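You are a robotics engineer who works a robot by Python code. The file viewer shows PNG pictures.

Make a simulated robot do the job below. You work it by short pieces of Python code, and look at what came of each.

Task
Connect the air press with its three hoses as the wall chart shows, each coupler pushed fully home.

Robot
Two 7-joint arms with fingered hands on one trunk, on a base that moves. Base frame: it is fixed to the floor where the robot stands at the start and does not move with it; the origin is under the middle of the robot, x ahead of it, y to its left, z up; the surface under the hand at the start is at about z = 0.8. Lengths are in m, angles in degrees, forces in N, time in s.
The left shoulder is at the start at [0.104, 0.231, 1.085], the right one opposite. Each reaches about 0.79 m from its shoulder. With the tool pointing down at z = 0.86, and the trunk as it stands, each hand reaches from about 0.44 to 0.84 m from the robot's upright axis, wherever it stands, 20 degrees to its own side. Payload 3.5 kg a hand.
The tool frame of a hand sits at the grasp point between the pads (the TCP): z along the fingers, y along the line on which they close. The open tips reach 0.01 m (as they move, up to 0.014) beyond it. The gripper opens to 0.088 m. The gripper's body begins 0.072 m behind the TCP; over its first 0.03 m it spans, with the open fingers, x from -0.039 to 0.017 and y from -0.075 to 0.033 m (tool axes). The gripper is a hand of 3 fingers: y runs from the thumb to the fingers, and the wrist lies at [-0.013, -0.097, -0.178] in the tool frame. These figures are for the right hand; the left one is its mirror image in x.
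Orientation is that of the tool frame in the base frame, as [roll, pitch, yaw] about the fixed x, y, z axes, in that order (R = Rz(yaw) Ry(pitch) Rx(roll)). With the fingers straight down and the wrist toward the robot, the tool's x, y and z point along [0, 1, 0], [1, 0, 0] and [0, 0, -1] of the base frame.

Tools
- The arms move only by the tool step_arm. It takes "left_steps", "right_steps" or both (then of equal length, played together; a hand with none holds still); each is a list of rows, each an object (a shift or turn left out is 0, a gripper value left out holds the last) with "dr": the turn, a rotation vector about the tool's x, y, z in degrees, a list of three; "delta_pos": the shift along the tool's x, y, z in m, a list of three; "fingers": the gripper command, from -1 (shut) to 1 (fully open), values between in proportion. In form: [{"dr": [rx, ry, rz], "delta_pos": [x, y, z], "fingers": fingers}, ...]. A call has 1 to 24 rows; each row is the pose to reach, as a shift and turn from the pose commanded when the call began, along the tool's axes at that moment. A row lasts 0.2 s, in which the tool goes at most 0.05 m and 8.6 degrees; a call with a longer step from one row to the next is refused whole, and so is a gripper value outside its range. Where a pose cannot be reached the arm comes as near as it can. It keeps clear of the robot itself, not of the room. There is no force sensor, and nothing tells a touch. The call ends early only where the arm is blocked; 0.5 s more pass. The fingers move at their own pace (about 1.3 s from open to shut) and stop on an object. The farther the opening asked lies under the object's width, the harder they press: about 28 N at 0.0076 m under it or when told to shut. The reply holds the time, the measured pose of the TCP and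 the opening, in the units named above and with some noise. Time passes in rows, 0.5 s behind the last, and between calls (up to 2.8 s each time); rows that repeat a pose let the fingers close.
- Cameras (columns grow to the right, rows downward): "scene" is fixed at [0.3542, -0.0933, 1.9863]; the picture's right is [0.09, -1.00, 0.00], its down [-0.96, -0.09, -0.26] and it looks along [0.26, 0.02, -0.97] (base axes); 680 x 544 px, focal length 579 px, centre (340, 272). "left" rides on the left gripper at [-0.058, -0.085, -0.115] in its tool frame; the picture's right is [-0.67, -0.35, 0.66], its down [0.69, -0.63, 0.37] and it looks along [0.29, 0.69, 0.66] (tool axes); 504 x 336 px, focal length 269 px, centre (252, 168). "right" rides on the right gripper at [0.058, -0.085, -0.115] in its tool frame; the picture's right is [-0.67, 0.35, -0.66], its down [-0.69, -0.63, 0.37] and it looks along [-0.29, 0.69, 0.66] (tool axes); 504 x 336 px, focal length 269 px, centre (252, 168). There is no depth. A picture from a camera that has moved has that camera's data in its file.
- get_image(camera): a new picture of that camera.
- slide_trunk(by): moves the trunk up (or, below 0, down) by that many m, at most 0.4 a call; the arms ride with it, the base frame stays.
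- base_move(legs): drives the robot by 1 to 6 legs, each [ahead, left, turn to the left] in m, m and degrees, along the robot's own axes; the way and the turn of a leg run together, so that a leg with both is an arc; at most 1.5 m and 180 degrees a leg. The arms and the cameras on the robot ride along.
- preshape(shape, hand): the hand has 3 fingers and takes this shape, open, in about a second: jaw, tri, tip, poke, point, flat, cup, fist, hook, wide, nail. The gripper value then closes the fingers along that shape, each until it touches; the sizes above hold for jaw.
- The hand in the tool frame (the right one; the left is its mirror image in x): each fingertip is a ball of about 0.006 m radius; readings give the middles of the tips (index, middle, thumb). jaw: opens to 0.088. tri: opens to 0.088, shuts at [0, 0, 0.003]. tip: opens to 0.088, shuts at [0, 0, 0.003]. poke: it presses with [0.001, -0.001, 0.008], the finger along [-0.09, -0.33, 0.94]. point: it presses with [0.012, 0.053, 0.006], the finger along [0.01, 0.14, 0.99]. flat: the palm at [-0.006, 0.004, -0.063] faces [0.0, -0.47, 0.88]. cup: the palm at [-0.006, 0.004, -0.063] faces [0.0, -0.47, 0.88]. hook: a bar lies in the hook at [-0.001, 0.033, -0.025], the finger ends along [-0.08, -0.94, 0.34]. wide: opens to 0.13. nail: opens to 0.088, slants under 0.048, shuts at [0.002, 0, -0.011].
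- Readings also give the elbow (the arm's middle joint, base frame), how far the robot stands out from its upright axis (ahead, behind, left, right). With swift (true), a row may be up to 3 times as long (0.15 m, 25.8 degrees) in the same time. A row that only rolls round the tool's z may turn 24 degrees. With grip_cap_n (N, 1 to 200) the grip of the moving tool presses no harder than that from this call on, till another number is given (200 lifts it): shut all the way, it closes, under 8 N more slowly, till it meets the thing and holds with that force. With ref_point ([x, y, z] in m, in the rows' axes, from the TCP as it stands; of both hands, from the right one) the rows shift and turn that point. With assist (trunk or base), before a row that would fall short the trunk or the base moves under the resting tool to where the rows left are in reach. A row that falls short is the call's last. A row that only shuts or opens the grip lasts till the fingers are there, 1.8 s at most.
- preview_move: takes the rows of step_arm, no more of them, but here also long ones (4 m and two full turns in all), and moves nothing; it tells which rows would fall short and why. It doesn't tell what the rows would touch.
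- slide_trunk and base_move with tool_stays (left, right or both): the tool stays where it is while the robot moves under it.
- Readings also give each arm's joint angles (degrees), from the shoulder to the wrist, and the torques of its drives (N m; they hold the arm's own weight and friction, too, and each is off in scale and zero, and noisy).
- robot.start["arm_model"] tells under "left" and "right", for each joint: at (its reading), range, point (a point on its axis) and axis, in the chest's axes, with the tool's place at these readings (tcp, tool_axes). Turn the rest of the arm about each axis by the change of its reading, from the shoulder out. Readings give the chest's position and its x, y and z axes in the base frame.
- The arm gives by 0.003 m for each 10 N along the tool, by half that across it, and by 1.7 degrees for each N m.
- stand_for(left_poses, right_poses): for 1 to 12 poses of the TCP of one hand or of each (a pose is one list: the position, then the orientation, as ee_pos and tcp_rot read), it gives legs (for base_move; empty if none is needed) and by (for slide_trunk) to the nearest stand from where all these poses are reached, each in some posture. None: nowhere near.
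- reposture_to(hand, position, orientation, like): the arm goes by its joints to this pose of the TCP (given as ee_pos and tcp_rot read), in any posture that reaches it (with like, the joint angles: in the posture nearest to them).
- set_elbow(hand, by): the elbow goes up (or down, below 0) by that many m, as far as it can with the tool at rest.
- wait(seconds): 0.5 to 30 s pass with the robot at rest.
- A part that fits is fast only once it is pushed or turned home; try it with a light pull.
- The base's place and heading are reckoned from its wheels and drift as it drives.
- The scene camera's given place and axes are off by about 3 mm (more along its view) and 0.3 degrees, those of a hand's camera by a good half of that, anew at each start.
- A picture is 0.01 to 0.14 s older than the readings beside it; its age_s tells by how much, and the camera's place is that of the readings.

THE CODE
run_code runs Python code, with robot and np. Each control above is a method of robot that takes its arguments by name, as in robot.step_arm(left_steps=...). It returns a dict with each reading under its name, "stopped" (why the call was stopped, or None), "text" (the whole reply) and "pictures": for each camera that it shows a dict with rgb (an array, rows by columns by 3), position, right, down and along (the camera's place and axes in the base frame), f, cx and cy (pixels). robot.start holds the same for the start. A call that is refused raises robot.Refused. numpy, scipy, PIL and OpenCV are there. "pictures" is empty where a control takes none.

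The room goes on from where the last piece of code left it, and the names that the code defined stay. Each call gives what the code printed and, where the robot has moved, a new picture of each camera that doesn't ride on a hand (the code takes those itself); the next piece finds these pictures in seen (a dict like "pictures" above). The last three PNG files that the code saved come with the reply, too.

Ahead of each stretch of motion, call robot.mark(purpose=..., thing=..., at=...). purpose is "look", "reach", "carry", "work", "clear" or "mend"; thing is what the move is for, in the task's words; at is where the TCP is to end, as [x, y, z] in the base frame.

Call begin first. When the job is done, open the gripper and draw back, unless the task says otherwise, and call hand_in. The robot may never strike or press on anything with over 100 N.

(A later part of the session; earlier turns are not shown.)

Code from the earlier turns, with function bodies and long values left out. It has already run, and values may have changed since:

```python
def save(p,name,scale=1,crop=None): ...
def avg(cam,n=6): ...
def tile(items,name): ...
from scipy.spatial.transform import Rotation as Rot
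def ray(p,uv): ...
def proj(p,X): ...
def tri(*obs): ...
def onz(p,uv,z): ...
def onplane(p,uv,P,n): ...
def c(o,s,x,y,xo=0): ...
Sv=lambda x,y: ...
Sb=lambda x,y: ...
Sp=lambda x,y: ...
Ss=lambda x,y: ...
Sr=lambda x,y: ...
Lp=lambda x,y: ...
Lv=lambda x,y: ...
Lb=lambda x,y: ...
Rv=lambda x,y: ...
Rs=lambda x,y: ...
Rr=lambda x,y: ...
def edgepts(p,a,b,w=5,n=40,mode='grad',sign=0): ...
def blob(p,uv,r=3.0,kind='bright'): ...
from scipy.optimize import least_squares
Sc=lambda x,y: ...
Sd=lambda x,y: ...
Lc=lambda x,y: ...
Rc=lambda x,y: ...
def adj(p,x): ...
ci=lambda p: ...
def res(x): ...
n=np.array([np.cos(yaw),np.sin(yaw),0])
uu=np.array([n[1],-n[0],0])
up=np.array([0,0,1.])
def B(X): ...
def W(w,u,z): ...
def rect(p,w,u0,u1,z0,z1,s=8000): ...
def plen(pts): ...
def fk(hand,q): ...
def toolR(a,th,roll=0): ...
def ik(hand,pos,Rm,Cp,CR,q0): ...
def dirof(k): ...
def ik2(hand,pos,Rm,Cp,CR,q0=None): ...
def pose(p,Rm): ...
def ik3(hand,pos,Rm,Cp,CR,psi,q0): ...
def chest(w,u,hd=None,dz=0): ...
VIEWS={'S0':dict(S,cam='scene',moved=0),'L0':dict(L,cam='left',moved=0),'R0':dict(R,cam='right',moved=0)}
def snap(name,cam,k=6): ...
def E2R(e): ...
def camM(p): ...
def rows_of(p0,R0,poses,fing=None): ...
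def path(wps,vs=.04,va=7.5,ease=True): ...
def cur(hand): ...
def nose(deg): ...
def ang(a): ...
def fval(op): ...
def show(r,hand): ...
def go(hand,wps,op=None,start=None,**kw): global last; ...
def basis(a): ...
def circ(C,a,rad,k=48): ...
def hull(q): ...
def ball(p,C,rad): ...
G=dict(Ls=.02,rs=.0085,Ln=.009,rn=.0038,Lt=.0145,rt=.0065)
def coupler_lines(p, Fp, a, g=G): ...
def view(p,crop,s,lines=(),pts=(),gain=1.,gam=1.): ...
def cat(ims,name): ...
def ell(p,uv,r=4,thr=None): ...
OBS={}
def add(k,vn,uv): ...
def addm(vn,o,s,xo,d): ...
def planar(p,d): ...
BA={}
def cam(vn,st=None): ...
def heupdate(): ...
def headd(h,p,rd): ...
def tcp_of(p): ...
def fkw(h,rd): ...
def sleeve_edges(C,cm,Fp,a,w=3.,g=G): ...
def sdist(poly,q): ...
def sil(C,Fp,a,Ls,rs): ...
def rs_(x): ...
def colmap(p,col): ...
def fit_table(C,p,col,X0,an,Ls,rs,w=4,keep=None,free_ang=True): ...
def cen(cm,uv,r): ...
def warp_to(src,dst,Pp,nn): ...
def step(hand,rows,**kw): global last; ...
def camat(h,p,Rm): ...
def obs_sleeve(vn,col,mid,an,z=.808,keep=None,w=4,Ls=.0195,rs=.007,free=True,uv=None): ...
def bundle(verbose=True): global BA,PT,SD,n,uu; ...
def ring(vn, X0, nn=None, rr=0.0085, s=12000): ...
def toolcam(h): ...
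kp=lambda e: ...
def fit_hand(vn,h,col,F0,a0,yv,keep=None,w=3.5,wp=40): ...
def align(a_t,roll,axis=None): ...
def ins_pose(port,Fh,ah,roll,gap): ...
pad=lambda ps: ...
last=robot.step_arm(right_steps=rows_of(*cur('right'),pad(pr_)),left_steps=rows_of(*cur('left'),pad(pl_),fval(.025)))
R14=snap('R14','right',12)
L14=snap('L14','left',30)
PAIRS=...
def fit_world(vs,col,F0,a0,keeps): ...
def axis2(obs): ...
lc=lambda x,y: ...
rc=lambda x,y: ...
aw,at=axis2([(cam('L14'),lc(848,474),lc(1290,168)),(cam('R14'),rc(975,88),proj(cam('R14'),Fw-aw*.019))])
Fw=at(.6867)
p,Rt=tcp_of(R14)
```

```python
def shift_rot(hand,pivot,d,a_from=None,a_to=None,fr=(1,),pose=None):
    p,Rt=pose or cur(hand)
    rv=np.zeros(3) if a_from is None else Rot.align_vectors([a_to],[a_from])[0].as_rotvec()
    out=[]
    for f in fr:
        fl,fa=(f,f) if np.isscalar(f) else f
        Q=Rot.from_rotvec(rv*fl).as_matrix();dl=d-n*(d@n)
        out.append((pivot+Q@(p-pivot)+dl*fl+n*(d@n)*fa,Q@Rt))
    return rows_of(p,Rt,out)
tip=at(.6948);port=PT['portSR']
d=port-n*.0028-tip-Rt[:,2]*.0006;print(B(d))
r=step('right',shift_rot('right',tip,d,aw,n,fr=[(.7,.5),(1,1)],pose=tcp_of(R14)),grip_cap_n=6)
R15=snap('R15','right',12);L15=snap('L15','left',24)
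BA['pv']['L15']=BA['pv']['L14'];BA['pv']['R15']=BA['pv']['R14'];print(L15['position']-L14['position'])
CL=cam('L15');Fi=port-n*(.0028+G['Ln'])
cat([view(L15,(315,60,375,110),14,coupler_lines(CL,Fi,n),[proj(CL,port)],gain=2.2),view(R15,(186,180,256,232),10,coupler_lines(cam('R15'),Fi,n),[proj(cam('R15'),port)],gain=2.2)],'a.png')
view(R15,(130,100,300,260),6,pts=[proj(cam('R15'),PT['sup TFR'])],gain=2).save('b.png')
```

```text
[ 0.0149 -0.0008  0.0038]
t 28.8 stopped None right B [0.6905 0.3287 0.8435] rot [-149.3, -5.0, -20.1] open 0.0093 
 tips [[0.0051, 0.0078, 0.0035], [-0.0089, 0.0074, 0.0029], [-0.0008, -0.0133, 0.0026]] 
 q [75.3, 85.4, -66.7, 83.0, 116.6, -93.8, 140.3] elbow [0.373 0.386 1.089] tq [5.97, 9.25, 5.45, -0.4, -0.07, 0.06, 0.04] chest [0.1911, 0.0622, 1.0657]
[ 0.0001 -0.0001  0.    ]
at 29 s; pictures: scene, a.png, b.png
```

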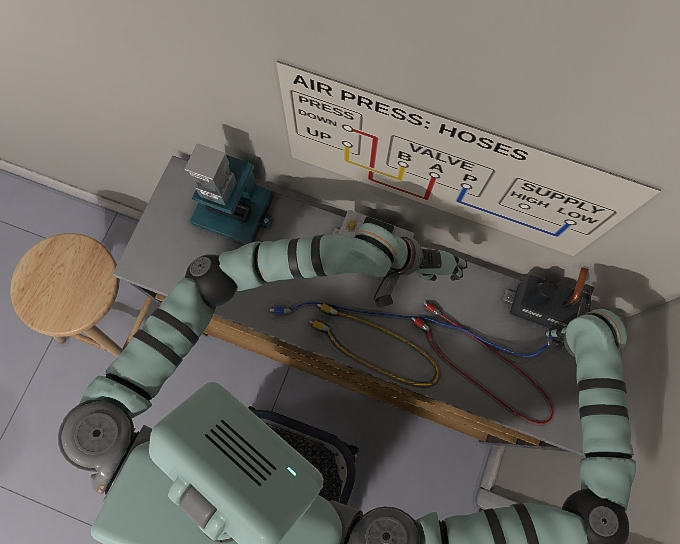

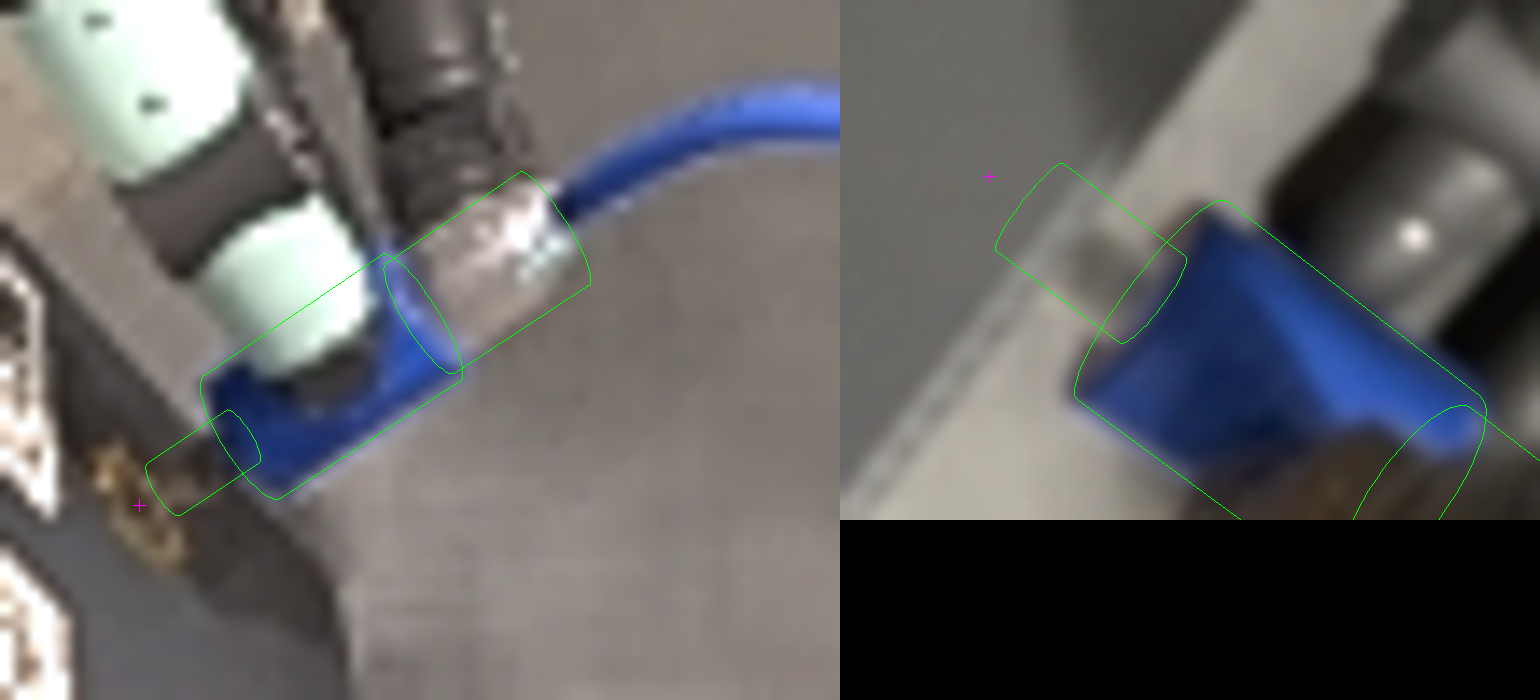

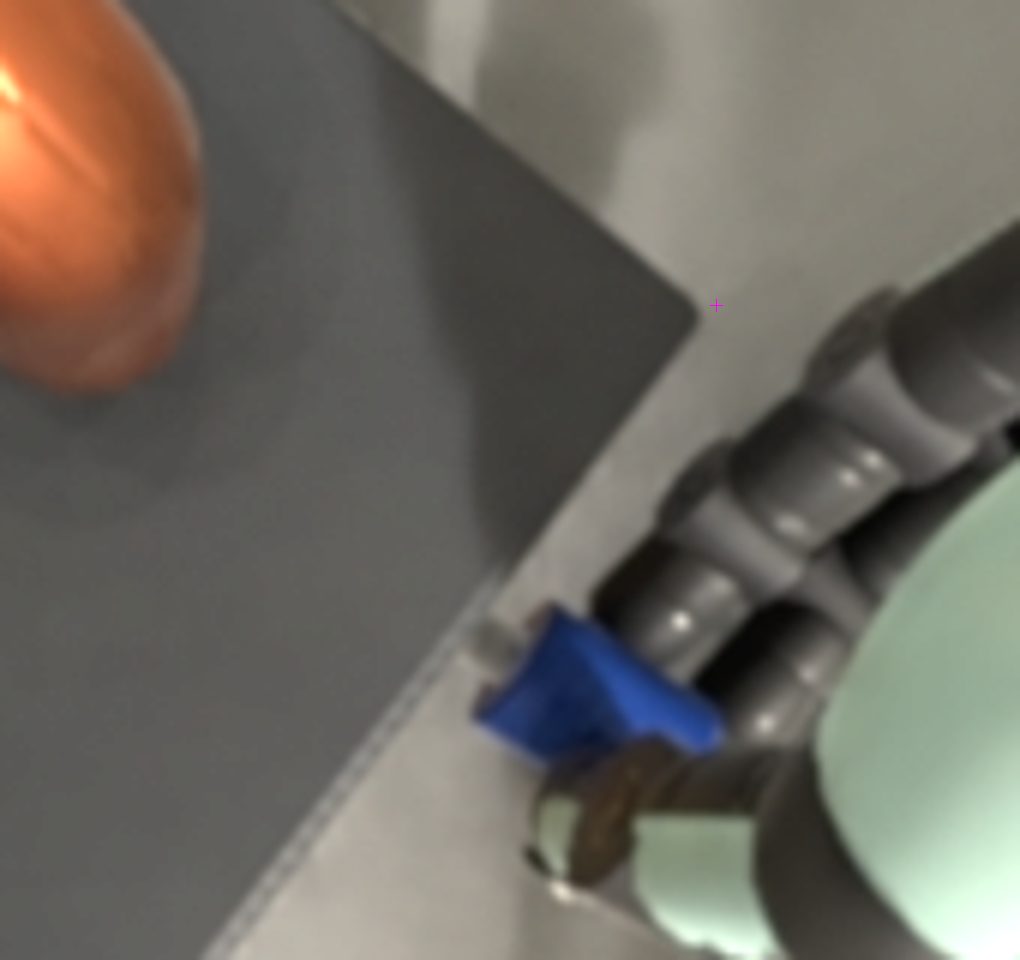

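```python
robot.mark(purpose='work',thing='blue hose coupler into SUPPLY LOW',at=[float(v) for v in cur('right')[0]+n*.012])
r=step('right',shift_rot('right',tip,n*.010-uu*.0004+up*.0002,fr=[(1,.5),(1,1)]))
R16=snap('R16','right',12);L16=snap('L16','left',24)
Fi=port-n*(.0016)
cat([view(L16,(315,60,375,110),14,coupler_lines(CL,Fi,n),[proj(CL,port)],gain=2.2),view(R16,(180,150,290,260),7,gain=2.2)],'a.png')
```

```text
t 29.7 stopped None right B [0.7004 0.3285 0.8454] rot [-149.3, -5.0, -19.9] open 0.0032 
 tips [[0.0049, 0.0035, 0.0032], [-0.0084, 0.0058, 0.0031], [0.0003, -0.0068, 0.0016]] 
 q [76.3, 83.2, -66.7, 79.7, 116.6, -94.8, 139.6] elbow [0.382 0.379 1.085] tq [6.23, 9.12, 5.35, -0.28, -0.06, 0.07, 0.05] chest [0.191, 0.0623, 1.0657]
at 30 s; pictures: scene, a.png
```

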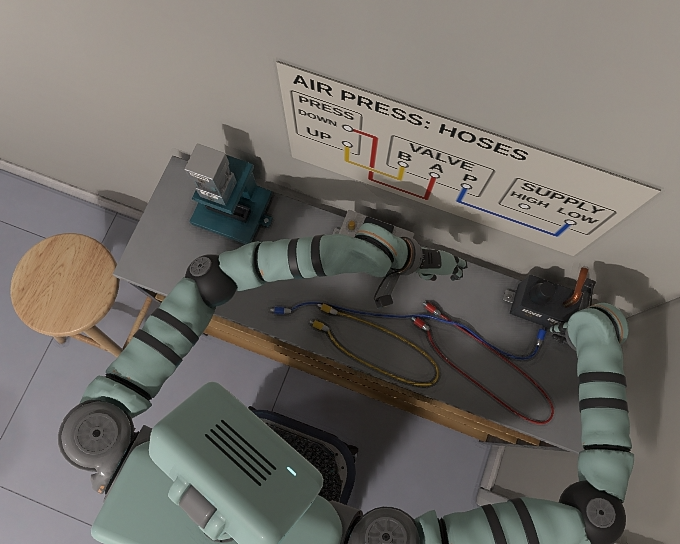

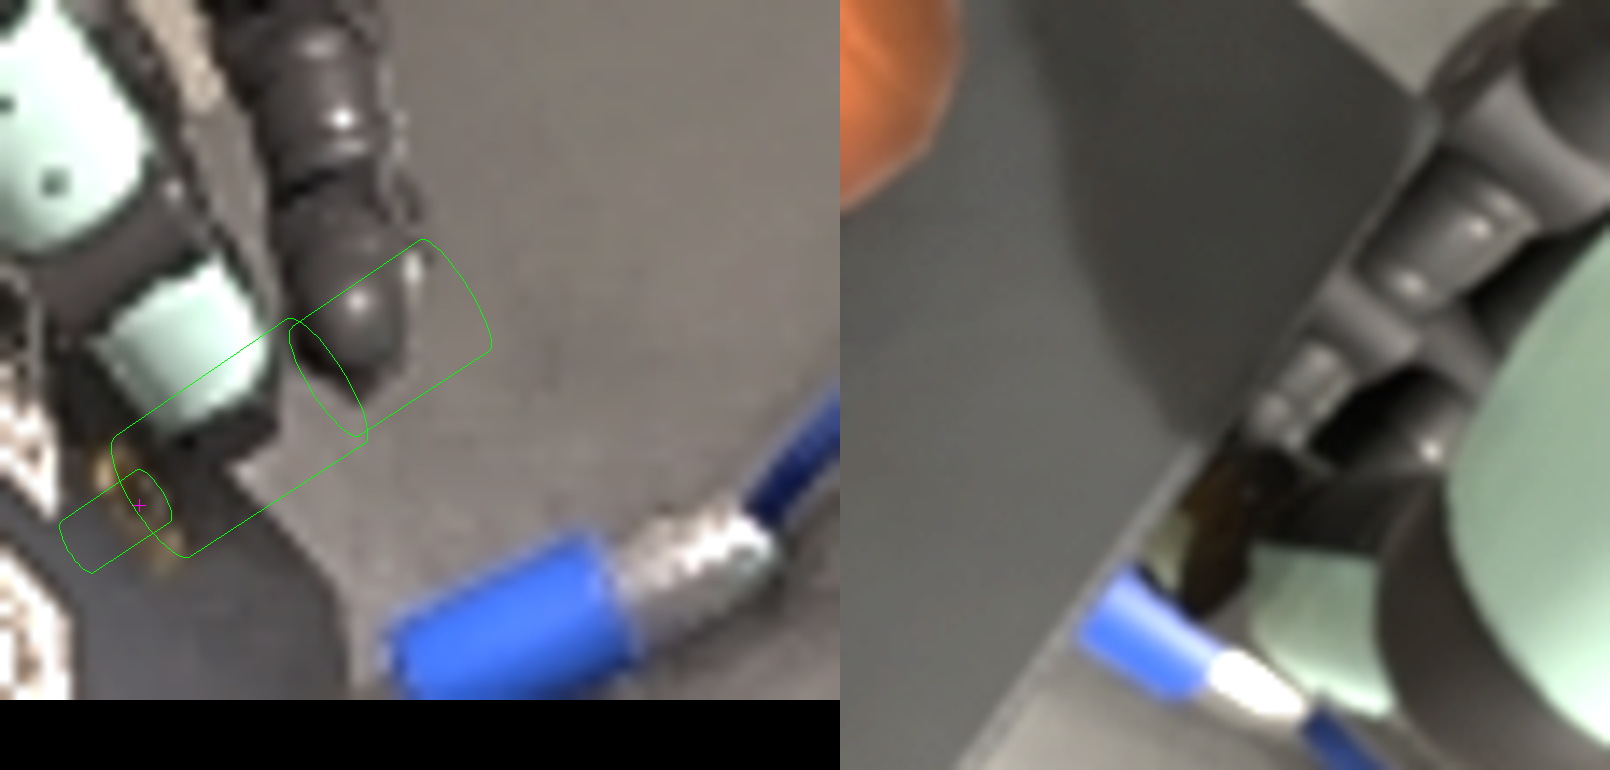

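```python
C=toolcam('right')
def onx(uv,x): return onplane(C,uv,[x,0,0],np.array([1.,0,0]))
for nm,uv,xs in[('index tip R14',(237,206),(.005,)),('DIP',(251,188),(.006,.007)),('PIP',(275,165.5),(.007,.009)),('MCP',(335,130),(.010,.012)),('thumb IP disc',(228.5,236.5),(.007,.009)),('thumb MP',(263,246),(0,.003))]:
    print(nm,[onx(uv,x) for x in xs])
p,Rt=tcp_of(R15)
for nm,uv in[('thumb end',c((315,60),14,338,412)),('thumb IP',c((315,60),14,235,215)),('thumb MP',(325,47))]:
    print(nm,[Rt.T@(onplane(CL,uv,p+Rt[:,1]*y,Rt[:,1])-p) for y in(-.012,-.025,-.04)])
view(L16,(270,0,400,130),9,gain=1.8).save('a.png');view(R16,(0,0,504,336),3,gain=1.5).save('r.png')
S16=snap('S16','scene',12);view(S16,(400,270,600,400),7,gain=1.6).save('b.png')
```

```text
index tip R14 [array([0.005 , 0.0036, 0.0002])]
DIP [array([ 0.006 ,  0.0143, -0.0076]), array([ 0.007 ,  0.0124, -0.0096])]
PIP [array([ 0.007 ,  0.0243, -0.0242]), array([ 0.009 ,  0.02  , -0.0278])]
MCP [array([ 0.01  ,  0.0217, -0.0665]), array([ 0.012 ,  0.0172, -0.0686])]
thumb IP disc [array([ 0.007 , -0.0227, -0.0117]), array([ 0.009 , -0.0252, -0.0158])]
thumb MP [array([ 0.    , -0.0273, -0.0314]), array([ 0.003 , -0.0303, -0.0357])]
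thumb end [array([ 0.0012, -0.012 ,  0.0079]), array([-0.0024, -0.025 ,  0.0074]), array([-0.0066, -0.04  ,  0.0068])]
thumb IP [array([ 0.0021, -0.012 , -0.0124]), array([-0.0016, -0.025 , -0.0122]), array([-0.0058, -0.04  , -0.0119])]
thumb MP [array([-0.005, -0.012, -0.047]), array([-0.0084, -0.025 , -0.0456]), array([-0.0123, -0.04  , -0.0439])]
at 30 s; pictures: a.png, r.png, b.png
```

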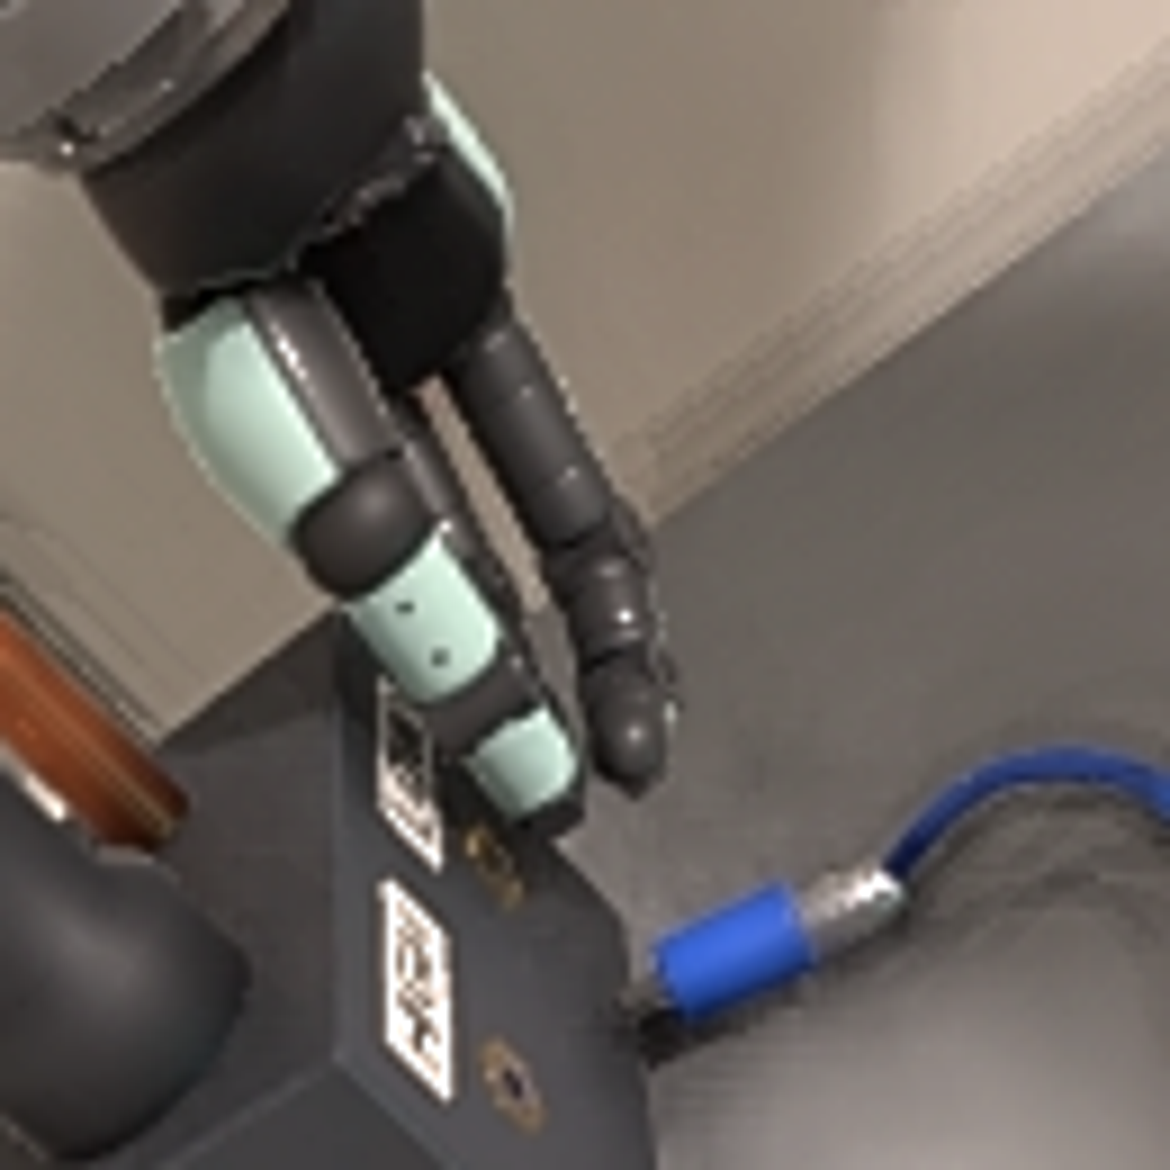

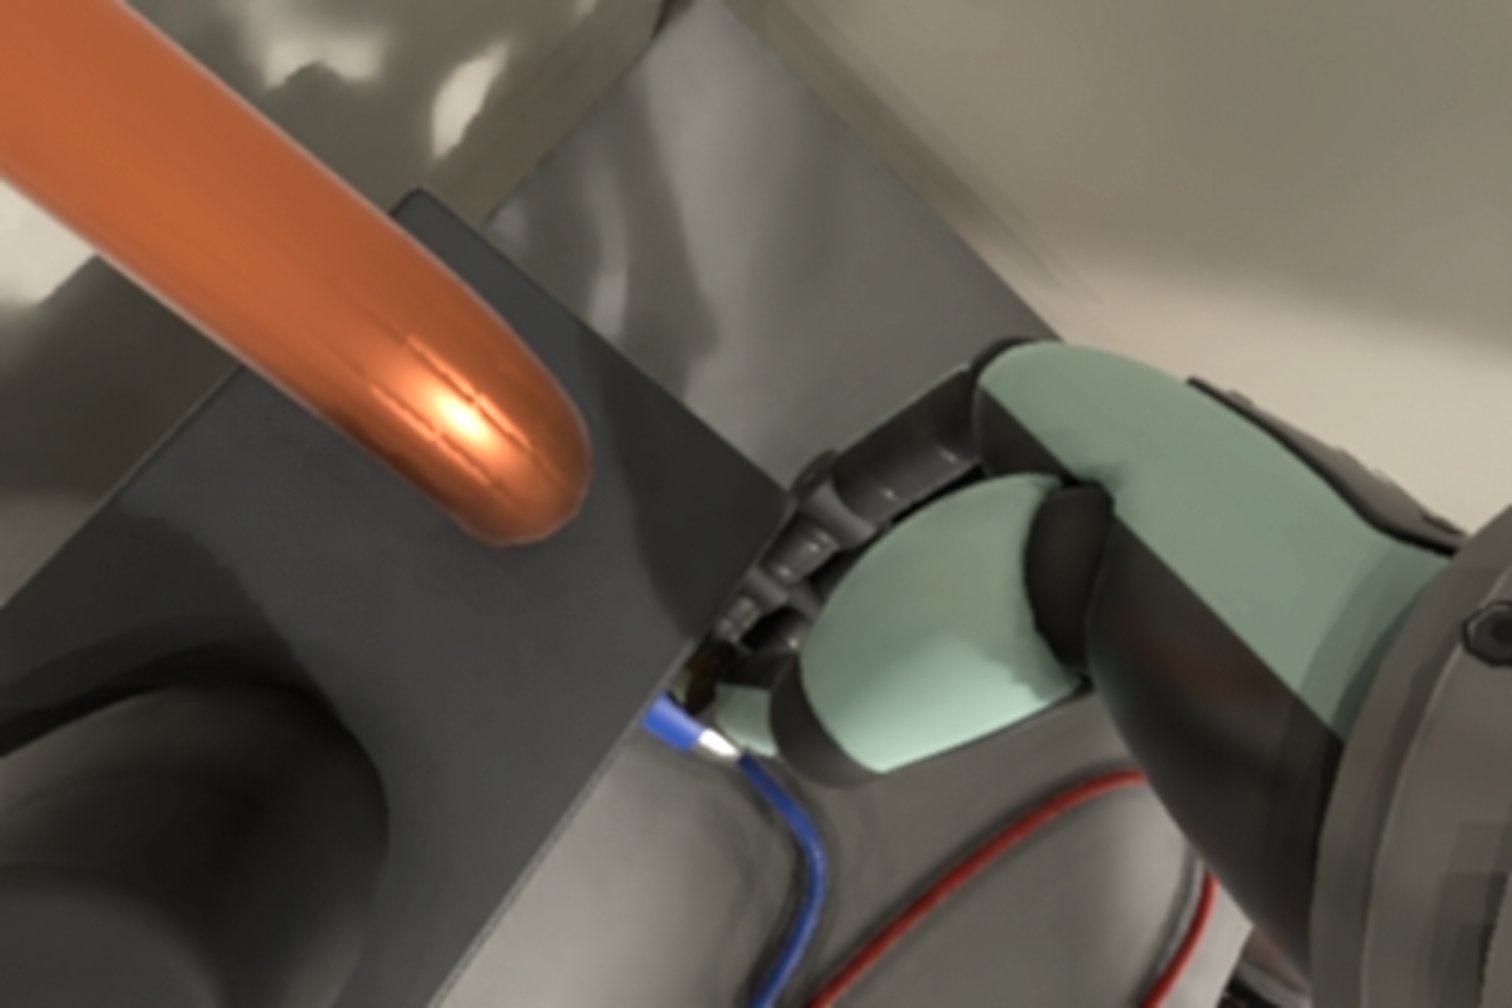

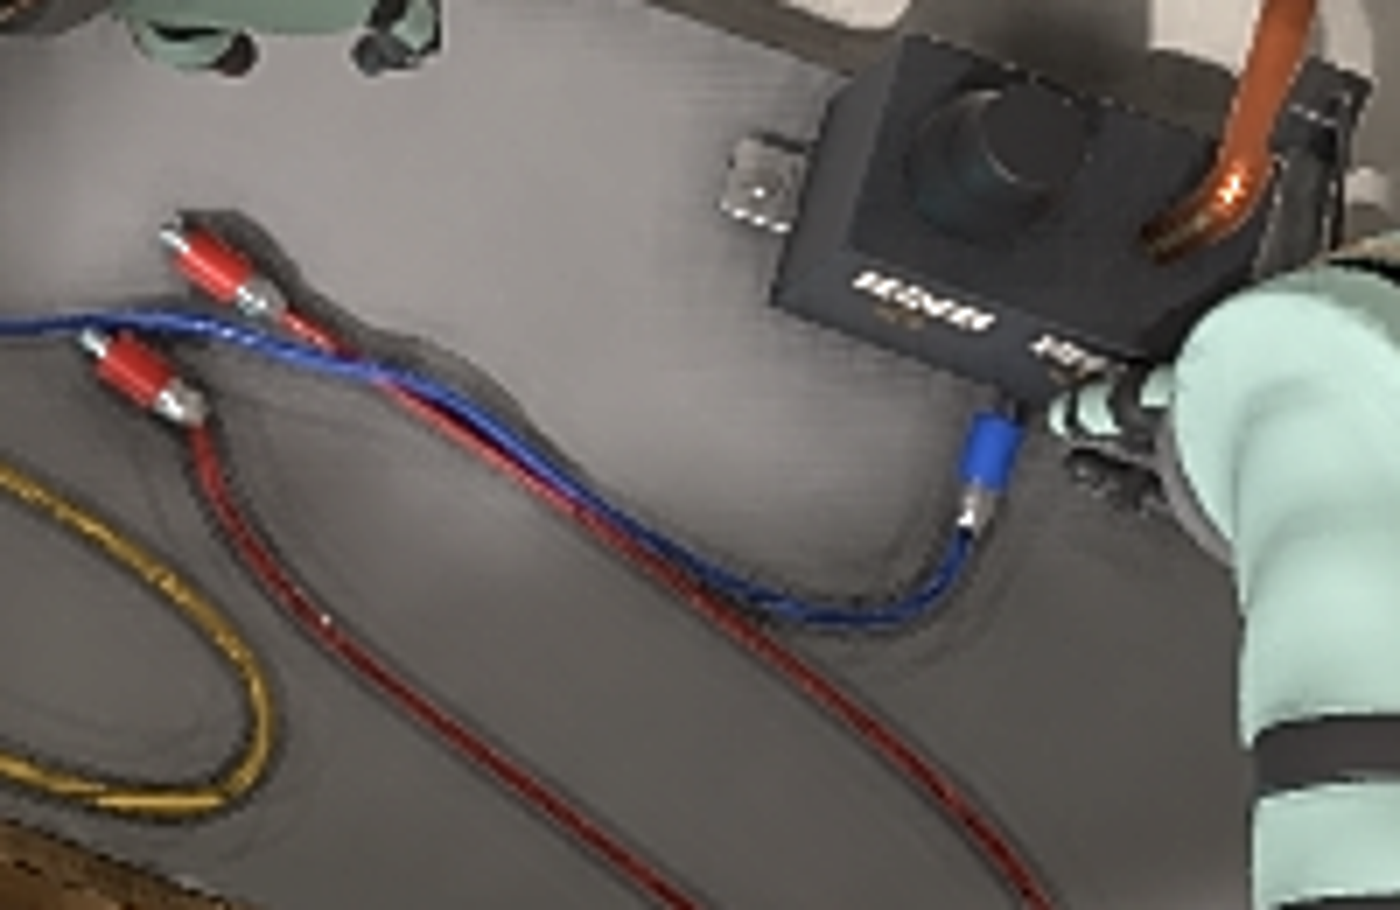

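```python
BA['pv']['L16']=BA['pv']['L14']
ZC=.8088
q,Xf,an=obs_sleeve('L16','b',None,2,z=ZC,uv=(351.5,106),w=3)
C=cam('S0');print('scene',B(onz(C,cen(np.clip(colmap(S16,'b')-.05,0,None),(541.7,334.5),6),ZC)),ang(onz(C,c((400,270),7,1000,415),ZC)-onz(C,c((400,270),7,966,530),ZC)))
l9=lambda x,y:c((270,0),9,x,y)
print('L',ang(onz(CL,l9(672,985),ZC)-onz(CL,l9(895,885),ZC)))
view(L16,(325,80,385,125),14,coupler_lines(cam('L16'),Xf,nose(an)),gain=2).save('a.png')
a1=nose(an);T=Xf-a1*.0138;T[2]=.8105
for th in(3,):
    Rg=toolR(a1,th);p,Rt=cur('right')
    wp=[(p-n*.012+up*.004,Rt),(T-n*.003+up*.03,toolR(a1,th,8)),(T+up*.012,Rg),(T,Rg),(T+up*.035,Rg),(W(.70,.3224,.844),toolR(n,3))]
    print(robot.preview_move(right_steps=rows_of(p,Rt,wp))['text'])
    for p_,R_ in wp:print(B(p_),B(camat('right',p_,R_)['position']))
Cp=np.array(last['chest position']);CR=np.array(last['chest axes']).T
q=np.array(last['right_joint angles'])
for psi in(90,70,50,30):
    q,e,el,mg=ik3('right',T,Rg,Cp,CR,psi,q);print(psi,q.round(),B(el))
```

```text
L16 mid [0.694  0.3164 0.8088] ang -3.1 res 0.45 53
scene [0.6923 0.314  0.8088] -0.15995338204243723
L -11.641724180864298
every row is in reach
right fingertips at the last pose, as now bent (base frame): [[0.591, -0.505, 0.841], [0.577, -0.503, 0.84], [0.589, -0.493, 0.841]]
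[0.6884 0.3285 0.8494] [0.7355 0.3161 0.9987]
[0.687  0.3162 0.8405] [0.7434 0.249  0.9708]
[0.69   0.3162 0.8225] [0.7473 0.2316 0.9418]
[0.69   0.3162 0.8105] [0.7473 0.2316 0.9298]
[0.69   0.3162 0.8455] [0.7473 0.2316 0.9648]
[0.7    0.3224 0.844 ] [0.7527 0.2349 0.9633]
90 [  69.   69.  -58.   88.   99. -130.  173.] [0.4212 0.3515 1.0243]
70 [  55.   60.  -33.   87.   95. -149.  176.] [0.4133 0.3382 0.9616]
50 [  49.   47.  -14.   87.   92. -168.  179.] [0.4112 0.3054 0.9077]
30 [  48.   34.    1.   87.   74. -173.  167.] [0.4147 0.2572 0.868 ]
at 30 s; pictures: scene, a.png
```

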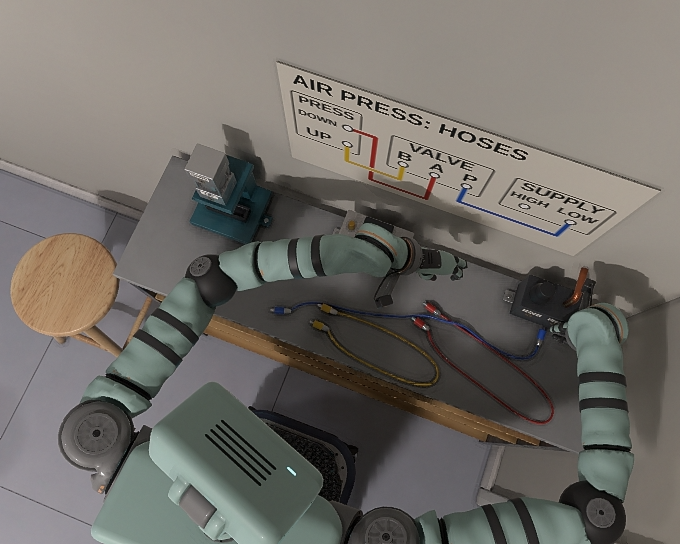

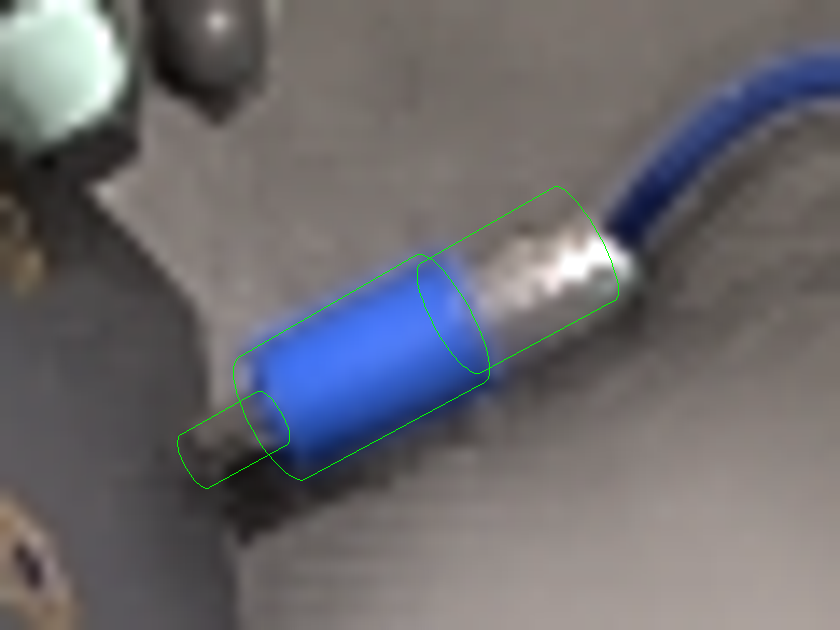

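```python
def fixcam(C,pairs):
    # shift the camera sideways so that known landmarks fall where they are seen
    f=lambda x:np.r_[np.concatenate([(proj(adj(C,x),X)-uv)/.3 for X,uv in pairs]),x[:3]/.001,x[3:]/np.radians(.12)]
    s=least_squares(f,np.zeros(6),x_scale=.001);print('cam fix mm',(s.x[:3]*1e3).round(1),np.degrees(s.x[3:]).round(2),'res',(s.fun[:-6]*.3).round(1));return adj(C,s.x)
C16=fixcam(cam('R16'),[(PT['sup TFR'],np.array([790.5,496])/3),(PT['sup TBR'],np.array([420,186])/3)])
l14=lambda x,y:c((325,80),14,x,y);s7=lambda x,y:c((400,270),7,x,y);r7=lambda x,y:c((180,150),7,x,y,840)
rear,e1=tri((CL,l14(470,318)),(cam('S0'),s7(981,487)),(C16,r7(1205,668)))
tail,e2=tri((CL,l14(622,252)),(cam('S0'),s7(967,530)),(C16,r7(1305,708)))
front,e3=tri((CL,l14(272,410)),(cam('S0'),s7(1000,417)))
print(B(front),e3,B(rear),e1,B(tail),e2);d=front-tail;print(ang(d),np.degrees(np.arcsin(d[2]/np.linalg.norm(d))))
```

```text
cam fix mm [ 0.5  0.5 -2.1] [-0.  0.  0.] res [ 0.1  0.1 -0.1 -0.1]
[0.702  0.3131 0.8123] [array([-0.1,  0. ]), array([-0.,  0.])] [0.6808 0.3118 0.8117] [array([ 0.5, -1.1]), array([-0.8, -0.5]), array([ 0.2, -1.8])] [0.6679 0.3136 0.8076] [array([ 0.3, -0.7]), array([-0.4, -0.2]), array([-0.4, -0.9])]
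0.7953831416147292 7.868496839597971
at 30 s; pictures: none, as the robot has not moved
```

```python
a1=nose(0.5);T=W(.7018,.313,0)-a1*.0140;T[2]=.8098
Rg=toolR(a1,9);p,Rt=cur('right')
robot.mark(purpose='mend',thing='blue hose coupler',at=[float(v) for v in T])
wp=[(p-n*.012-uu*.004,toolR(a1,7,24)),(T-n*.001+up*.028,toolR(a1,9,4)),(T+up*.014,Rg),(T,Rg)]
r=go('right',wp,op=.024,vs=.014,va=7)
R17=snap('R17','right',12);L17=snap('L17','left',16);headd('right',R17,last)
cat([view(L17,(315,70,385,125),12,gain=2.2),view(R17,(180,160,290,270),7,gain=2.2)],'a.png')
```

```text
t 31.7 stopped None right B [0.6871 0.3145 0.8112] rot [179.9, -8.9, -15.2] open 0.0231 
 tips [[0.0052, 0.0178, 0.0042], [-0.0093, 0.0178, 0.0029], [0.0004, -0.0174, 0.0015]] 
 q [79.5, 77.2, -77.5, 96.3, 92.9, -111.1, 171.7] elbow [0.406 0.359 1.073] tq [5.24, 5.23, 4.19, 0.69, 0.26, 0.25, 0.01] chest [0.1898, 0.0648, 1.0659]
at 32 s; pictures: scene, a.png
```

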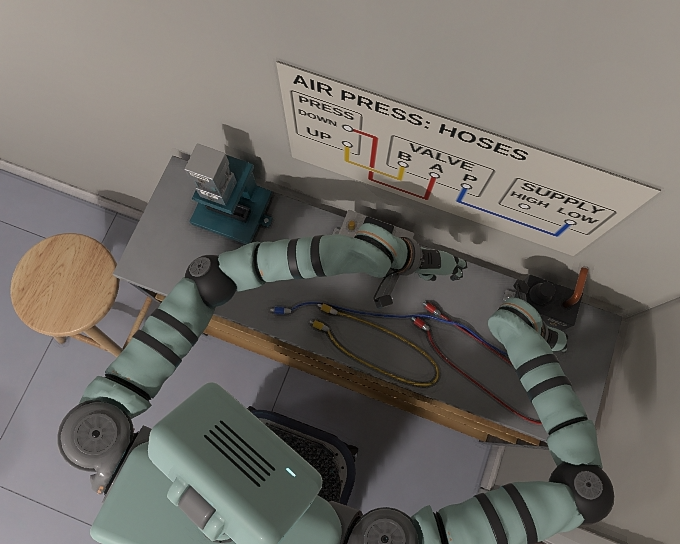

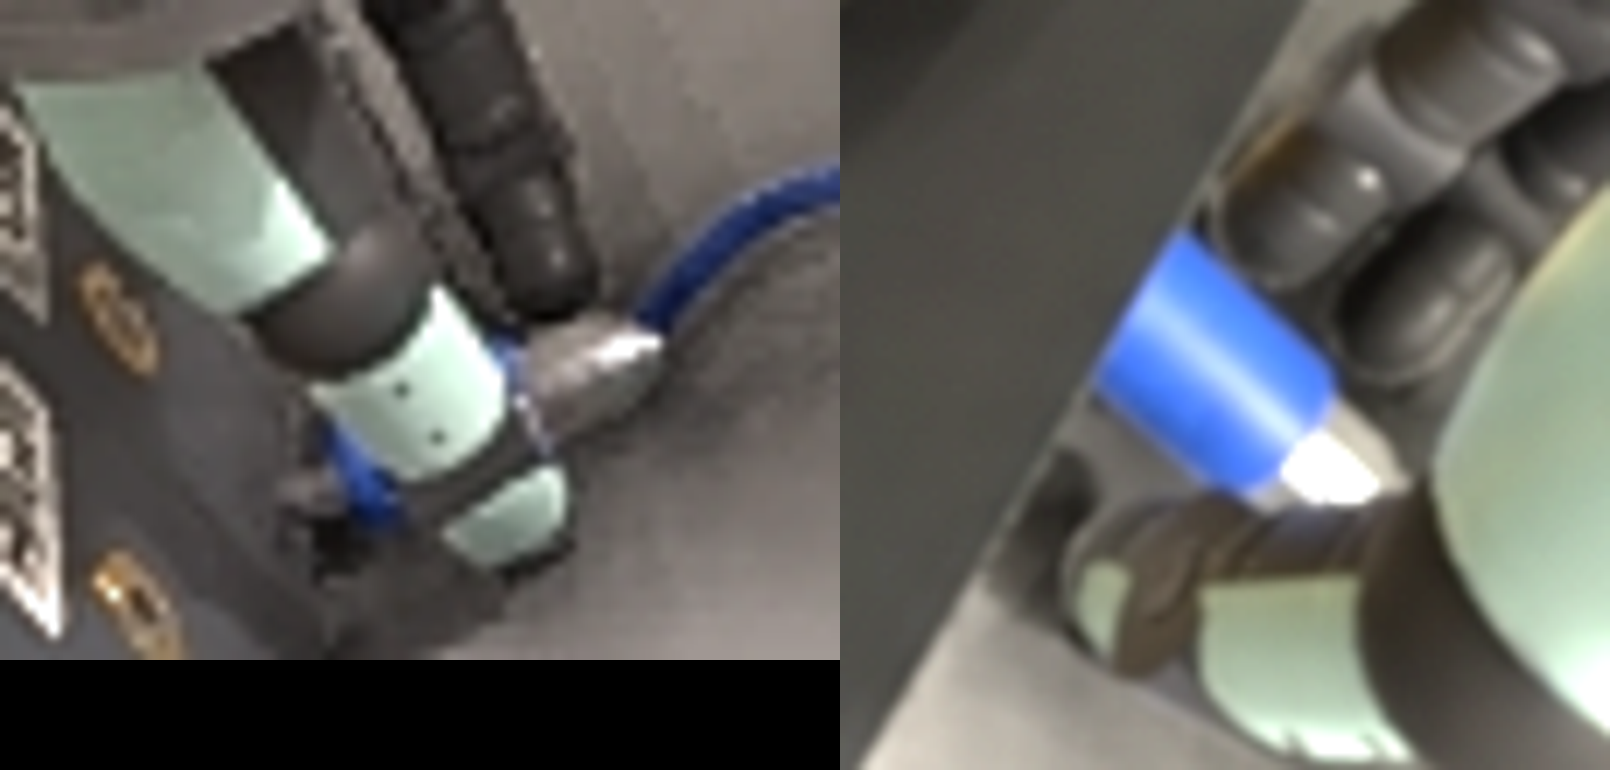

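```python
p,Rt=tcp_of(R17)
p1=p+a1*.001+up*.0008
Fh=np.array([.014,-.002,.0035]);ah=np.array([1,0,.035]);ah/=np.linalg.norm(ah)
pR,RR=ins_pose(PT['portSR']-up*.001,Fh,ah,24,.006)
ps=[(p1,Rt),(p1,Rt)]+path([(p1,Rt),(p1+up*.012-n*.004,toolR(a1,8,4)),(pR,RR)],vs=.014,va=8)
rows=rows_of(p-up*.0015,Rt,ps)
for rw in rows[:2]: rw['delta_pos']=[float(v) for v in Rt.T@(p1-p)]
rows[1]['fingers']=-1;print(len(rows))
print(robot.preview_move(right_steps=rows)['text'])
robot.mark(purpose='carry',thing='blue hose coupler to SUPPLY LOW',at=[float(v) for v in pR])
r=step('right',rows,grip_cap_n=10)
R18=snap('R18','right',16);L18=snap('L18','left',24);headd('right',R18,last)
Fi=port-n*(.006+G['Ln'])
cat([view(L18,(315,60,375,110),14,coupler_lines(CL,Fi,n),[proj(CL,port)],gain=2.2),view(R18,(186,180,256,232),10,coupler_lines(cam('R18'),Fi,n),[proj(cam('R18'),port)],gain=2.2)],'a.png')
view(R18,(0,0,504,336),3,pts=[proj(cam('R18'),PT[k]) for k in('sup TFR','sup TBR','sup TFL')],gain=1.6).save('b.png')
```

```text
7
every row is in reach
right fingertips at the last pose, as now bent (base frame): [[0.573, -0.514, 0.831], [0.56, -0.51, 0.832], [0.577, -0.482, 0.848]]
t 34.0 stopped None right B [0.6846 0.3262 0.8423] rot [-155.8, -2.1, -16.2] open 0.0 
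 tips [[0.005, 0.0042, 0.0041], [-0.0092, 0.0022, 0.0022], [-0.0007, -0.0063, 0.0019]] 
 q [77.8, 83.3, -68.5, 84.1, 114.3, -100.9, 143.4] elbow [0.387 0.378 1.091] tq [6.7, 7.67, 5.36, -0.72, -0.04, -0.14, 0.0] chest [0.1905, 0.0623, 1.0669]
at 34 s; pictures: scene, a.png, b.png
```

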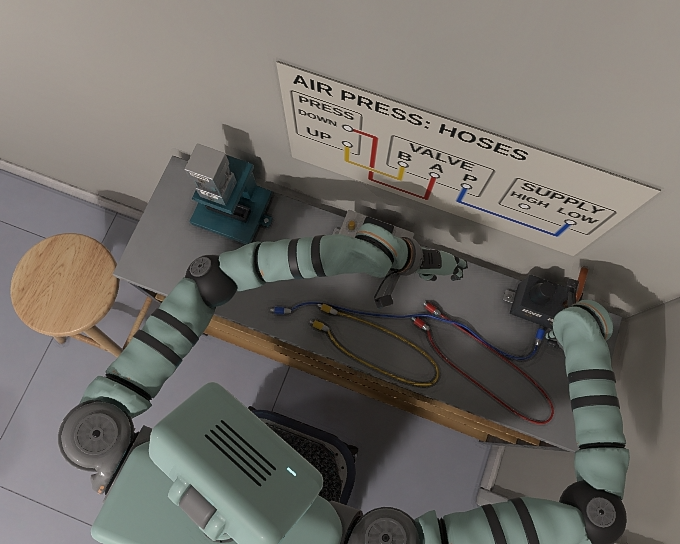

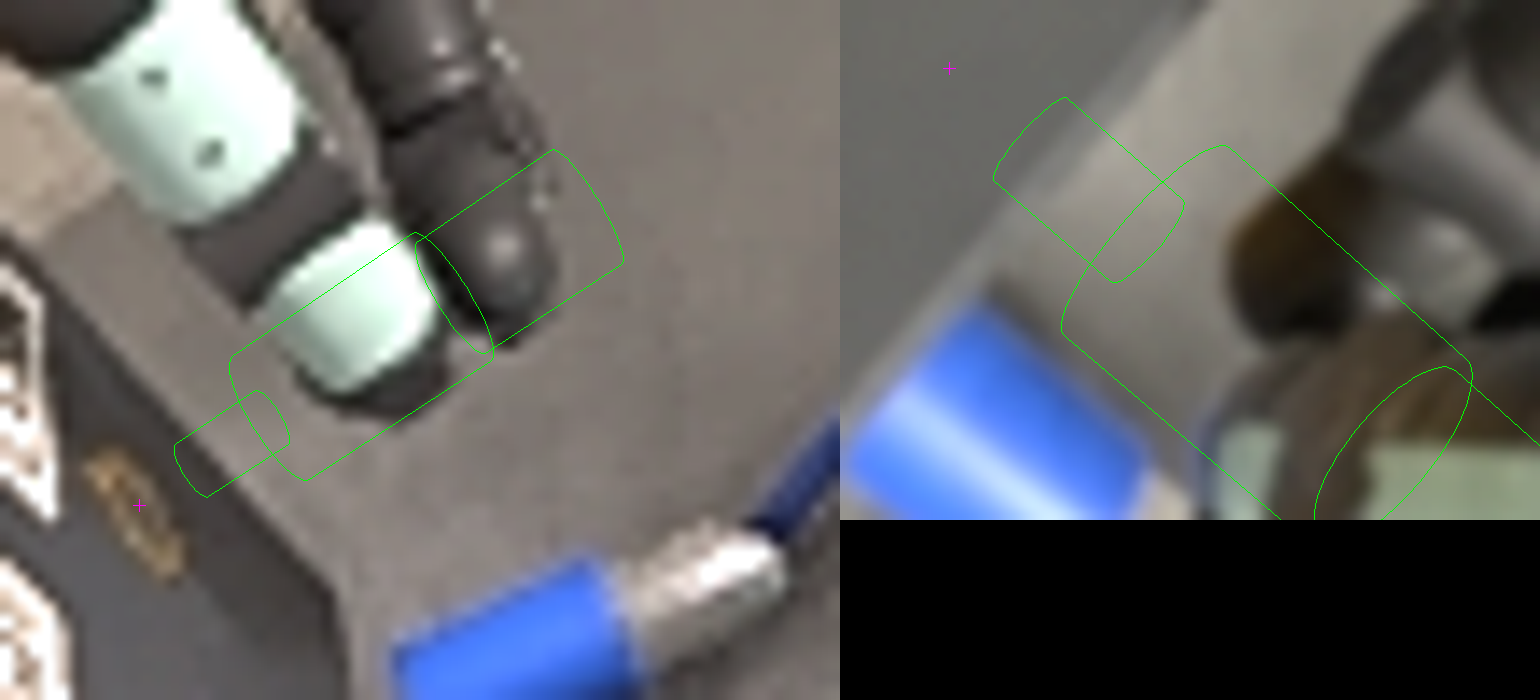

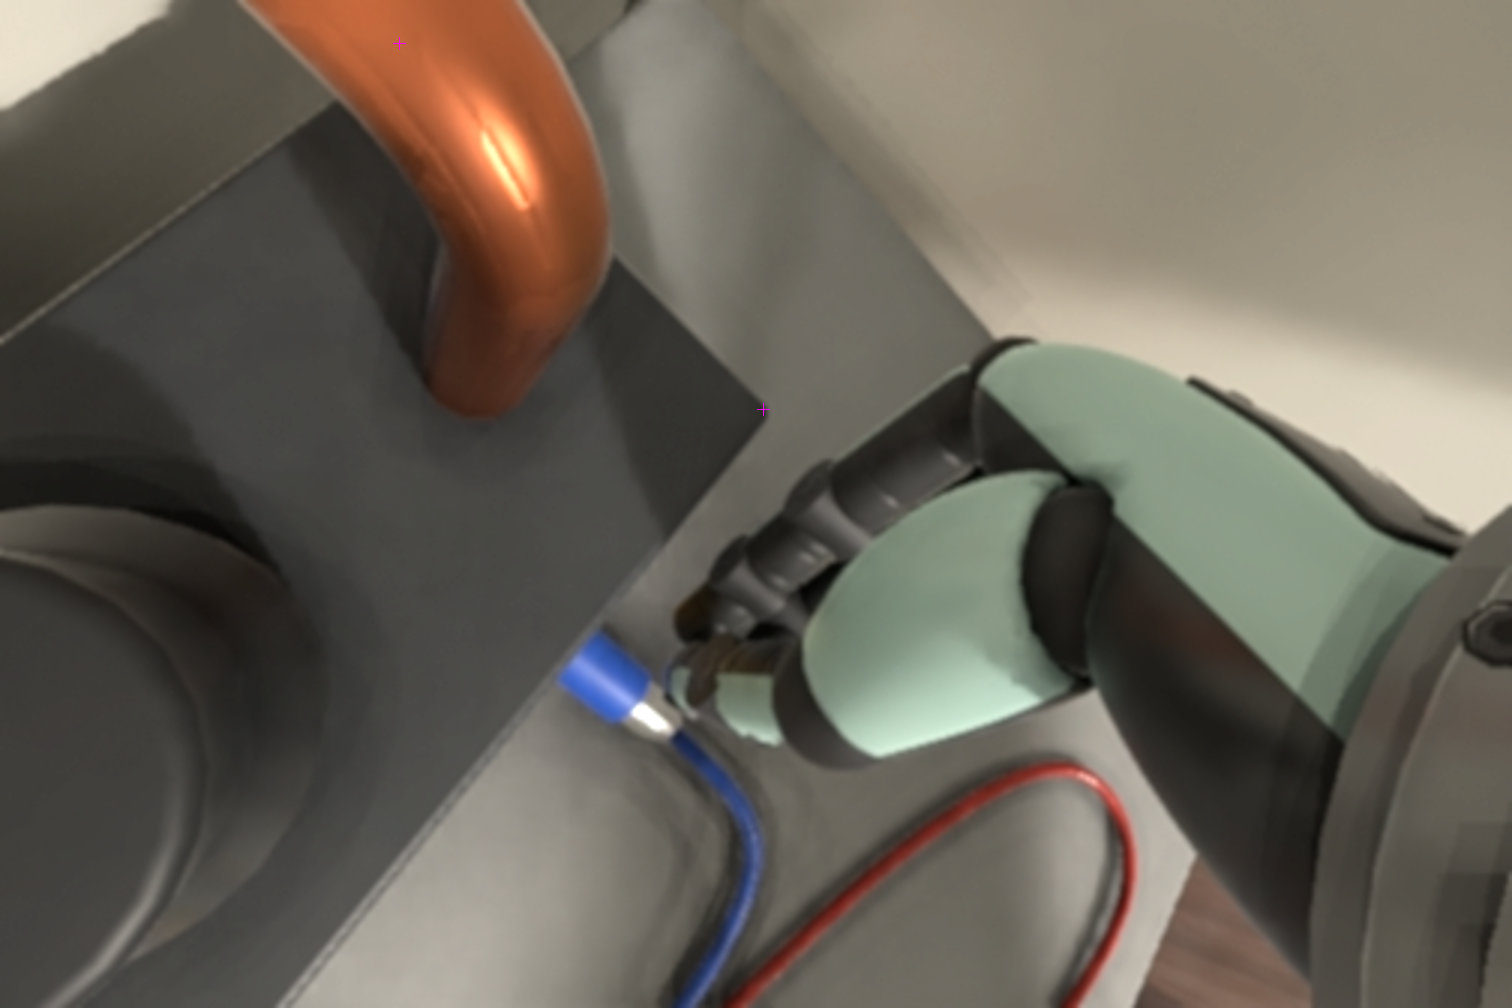

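```python
S18=snap('S18','scene',12)
C18=fixcam(cam('R18'),[(PT['sup TFR'],np.array([770,412])/3)])
cat([view(L18,(325,80,385,125),12,gain=1.8),view(S18,(522,318,562,358),13,gain=1.6),view(R18,(180,200,240,255),9,gain=1.6)],'a.png')
```

```text
cam fix mm [-1.  -0.3 -0. ] [ 0.01 -0.03 -0.  ] res [-0. -0.]
at 34 s; pictures: a.png
```

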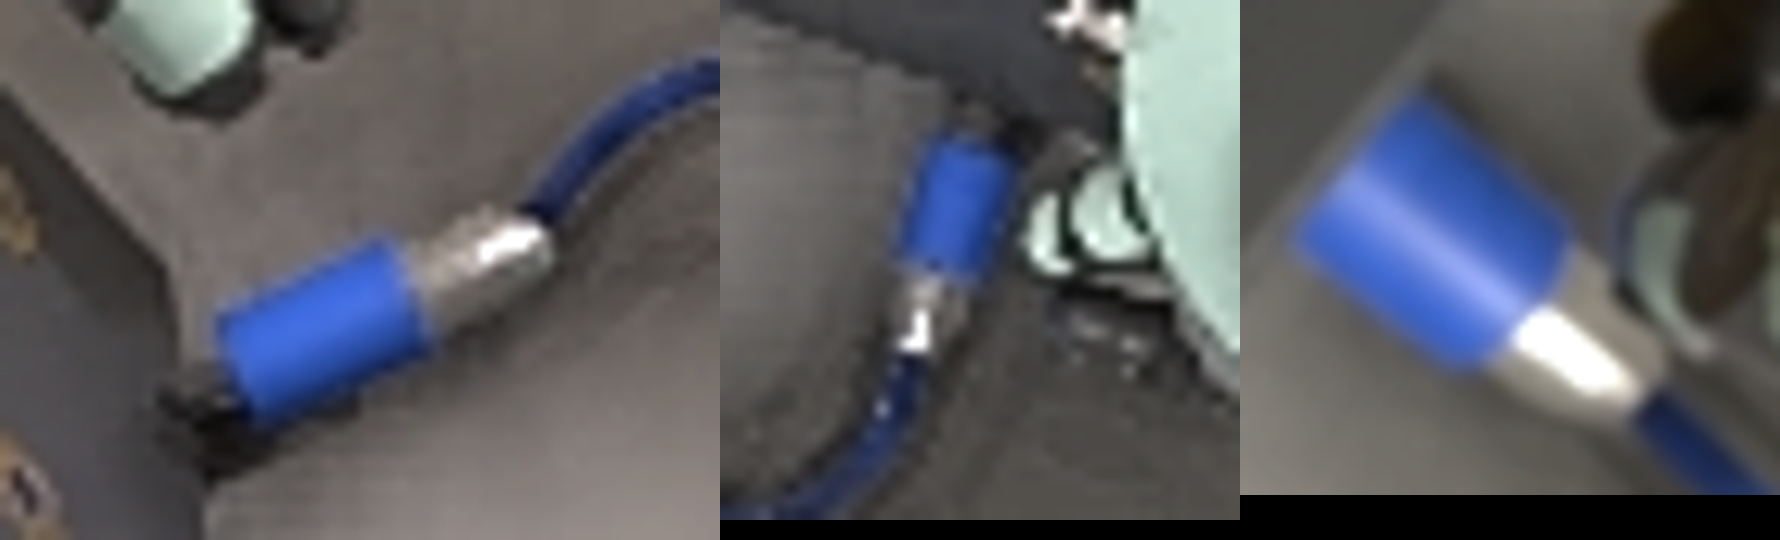

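```python
l12=lambda x,y:c((325,80),12,x,y);s13=lambda x,y:c((522,318),13,x,y,720);r9=lambda x,y:c((180,200),9,x,y,1240)
front,e3=tri((CL,l12(240,372)),(cam('S0'),s13(975,143)),(C18,r9(1352,162)))
rear,e1=tri((CL,l12(408,295)),(cam('S0'),s13(936,272)),(C18,r9(1520,303)))
tail,e2=tri((CL,l12(545,228)),(cam('S0'),s13(912,358)),(C18,r9(1652,398)))
print(B(front),e3,B(rear),e1,B(tail),e2);d=front-tail;an=ang(d);print(an,np.degrees(np.arcsin(d[2]/np.linalg.norm(d))))
a1=nose(0.5);T=(front+rear)/2+a1*.0096-a1*.013;T[2]=.8098;print(B(T))
Rg=toolR(a1,9);p,Rt=cur('right')
robot.mark(purpose='mend',thing='blue hose coupler',at=[float(v) for v in T])
r=go('right',[(T+up*.026,toolR(a1,9,4)),(T+up*.014,Rg),(T,Rg)],op=.024,vs=.012,va=6)
R19=snap('R19','right',12);L19=snap('L19','left',12);headd('right',R19,last)
cat([view(L19,(315,70,385,125),12,gain=2.2),view(R19,(180,160,290,270),7,gain=2.2)],'a.png')
```

```text
[0.7005 0.3096 0.8135] [array([ 0.1, -1.3]), array([-0.4,  0.6]), array([-3.6, -1.3])] [0.6815 0.3106 0.8092] [array([ 0.7, -0.9]), array([-0.2, -0.2]), array([-1.3, -0.7])] [0.6673 0.3116 0.8067] [array([ 0.3, -0.6]), array([-0.1, -0.1]), array([-0.9, -0.4])]
3.420336395203035 11.60891410609574
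[0.6876 0.3101 0.8098]
t 35.8 stopped None right B [0.6876 0.31   0.8106] rot [180.0, -9.0, -15.2] open 0.0226 
 tips [[0.0051, 0.0172, 0.0033], [-0.0093, 0.0177, 0.0031], [-0.0002, -0.0189, 0.003]] 
 q [81.9, 77.5, -80.2, 97.0, 93.7, -110.3, 172.3] elbow [0.415 0.358 1.079] tq [6.02, 5.45, 4.6, -0.17, 0.13, 0.01, -0.03] chest [0.1917, 0.0642, 1.0654]
at 36 s; pictures: scene, a.png
```

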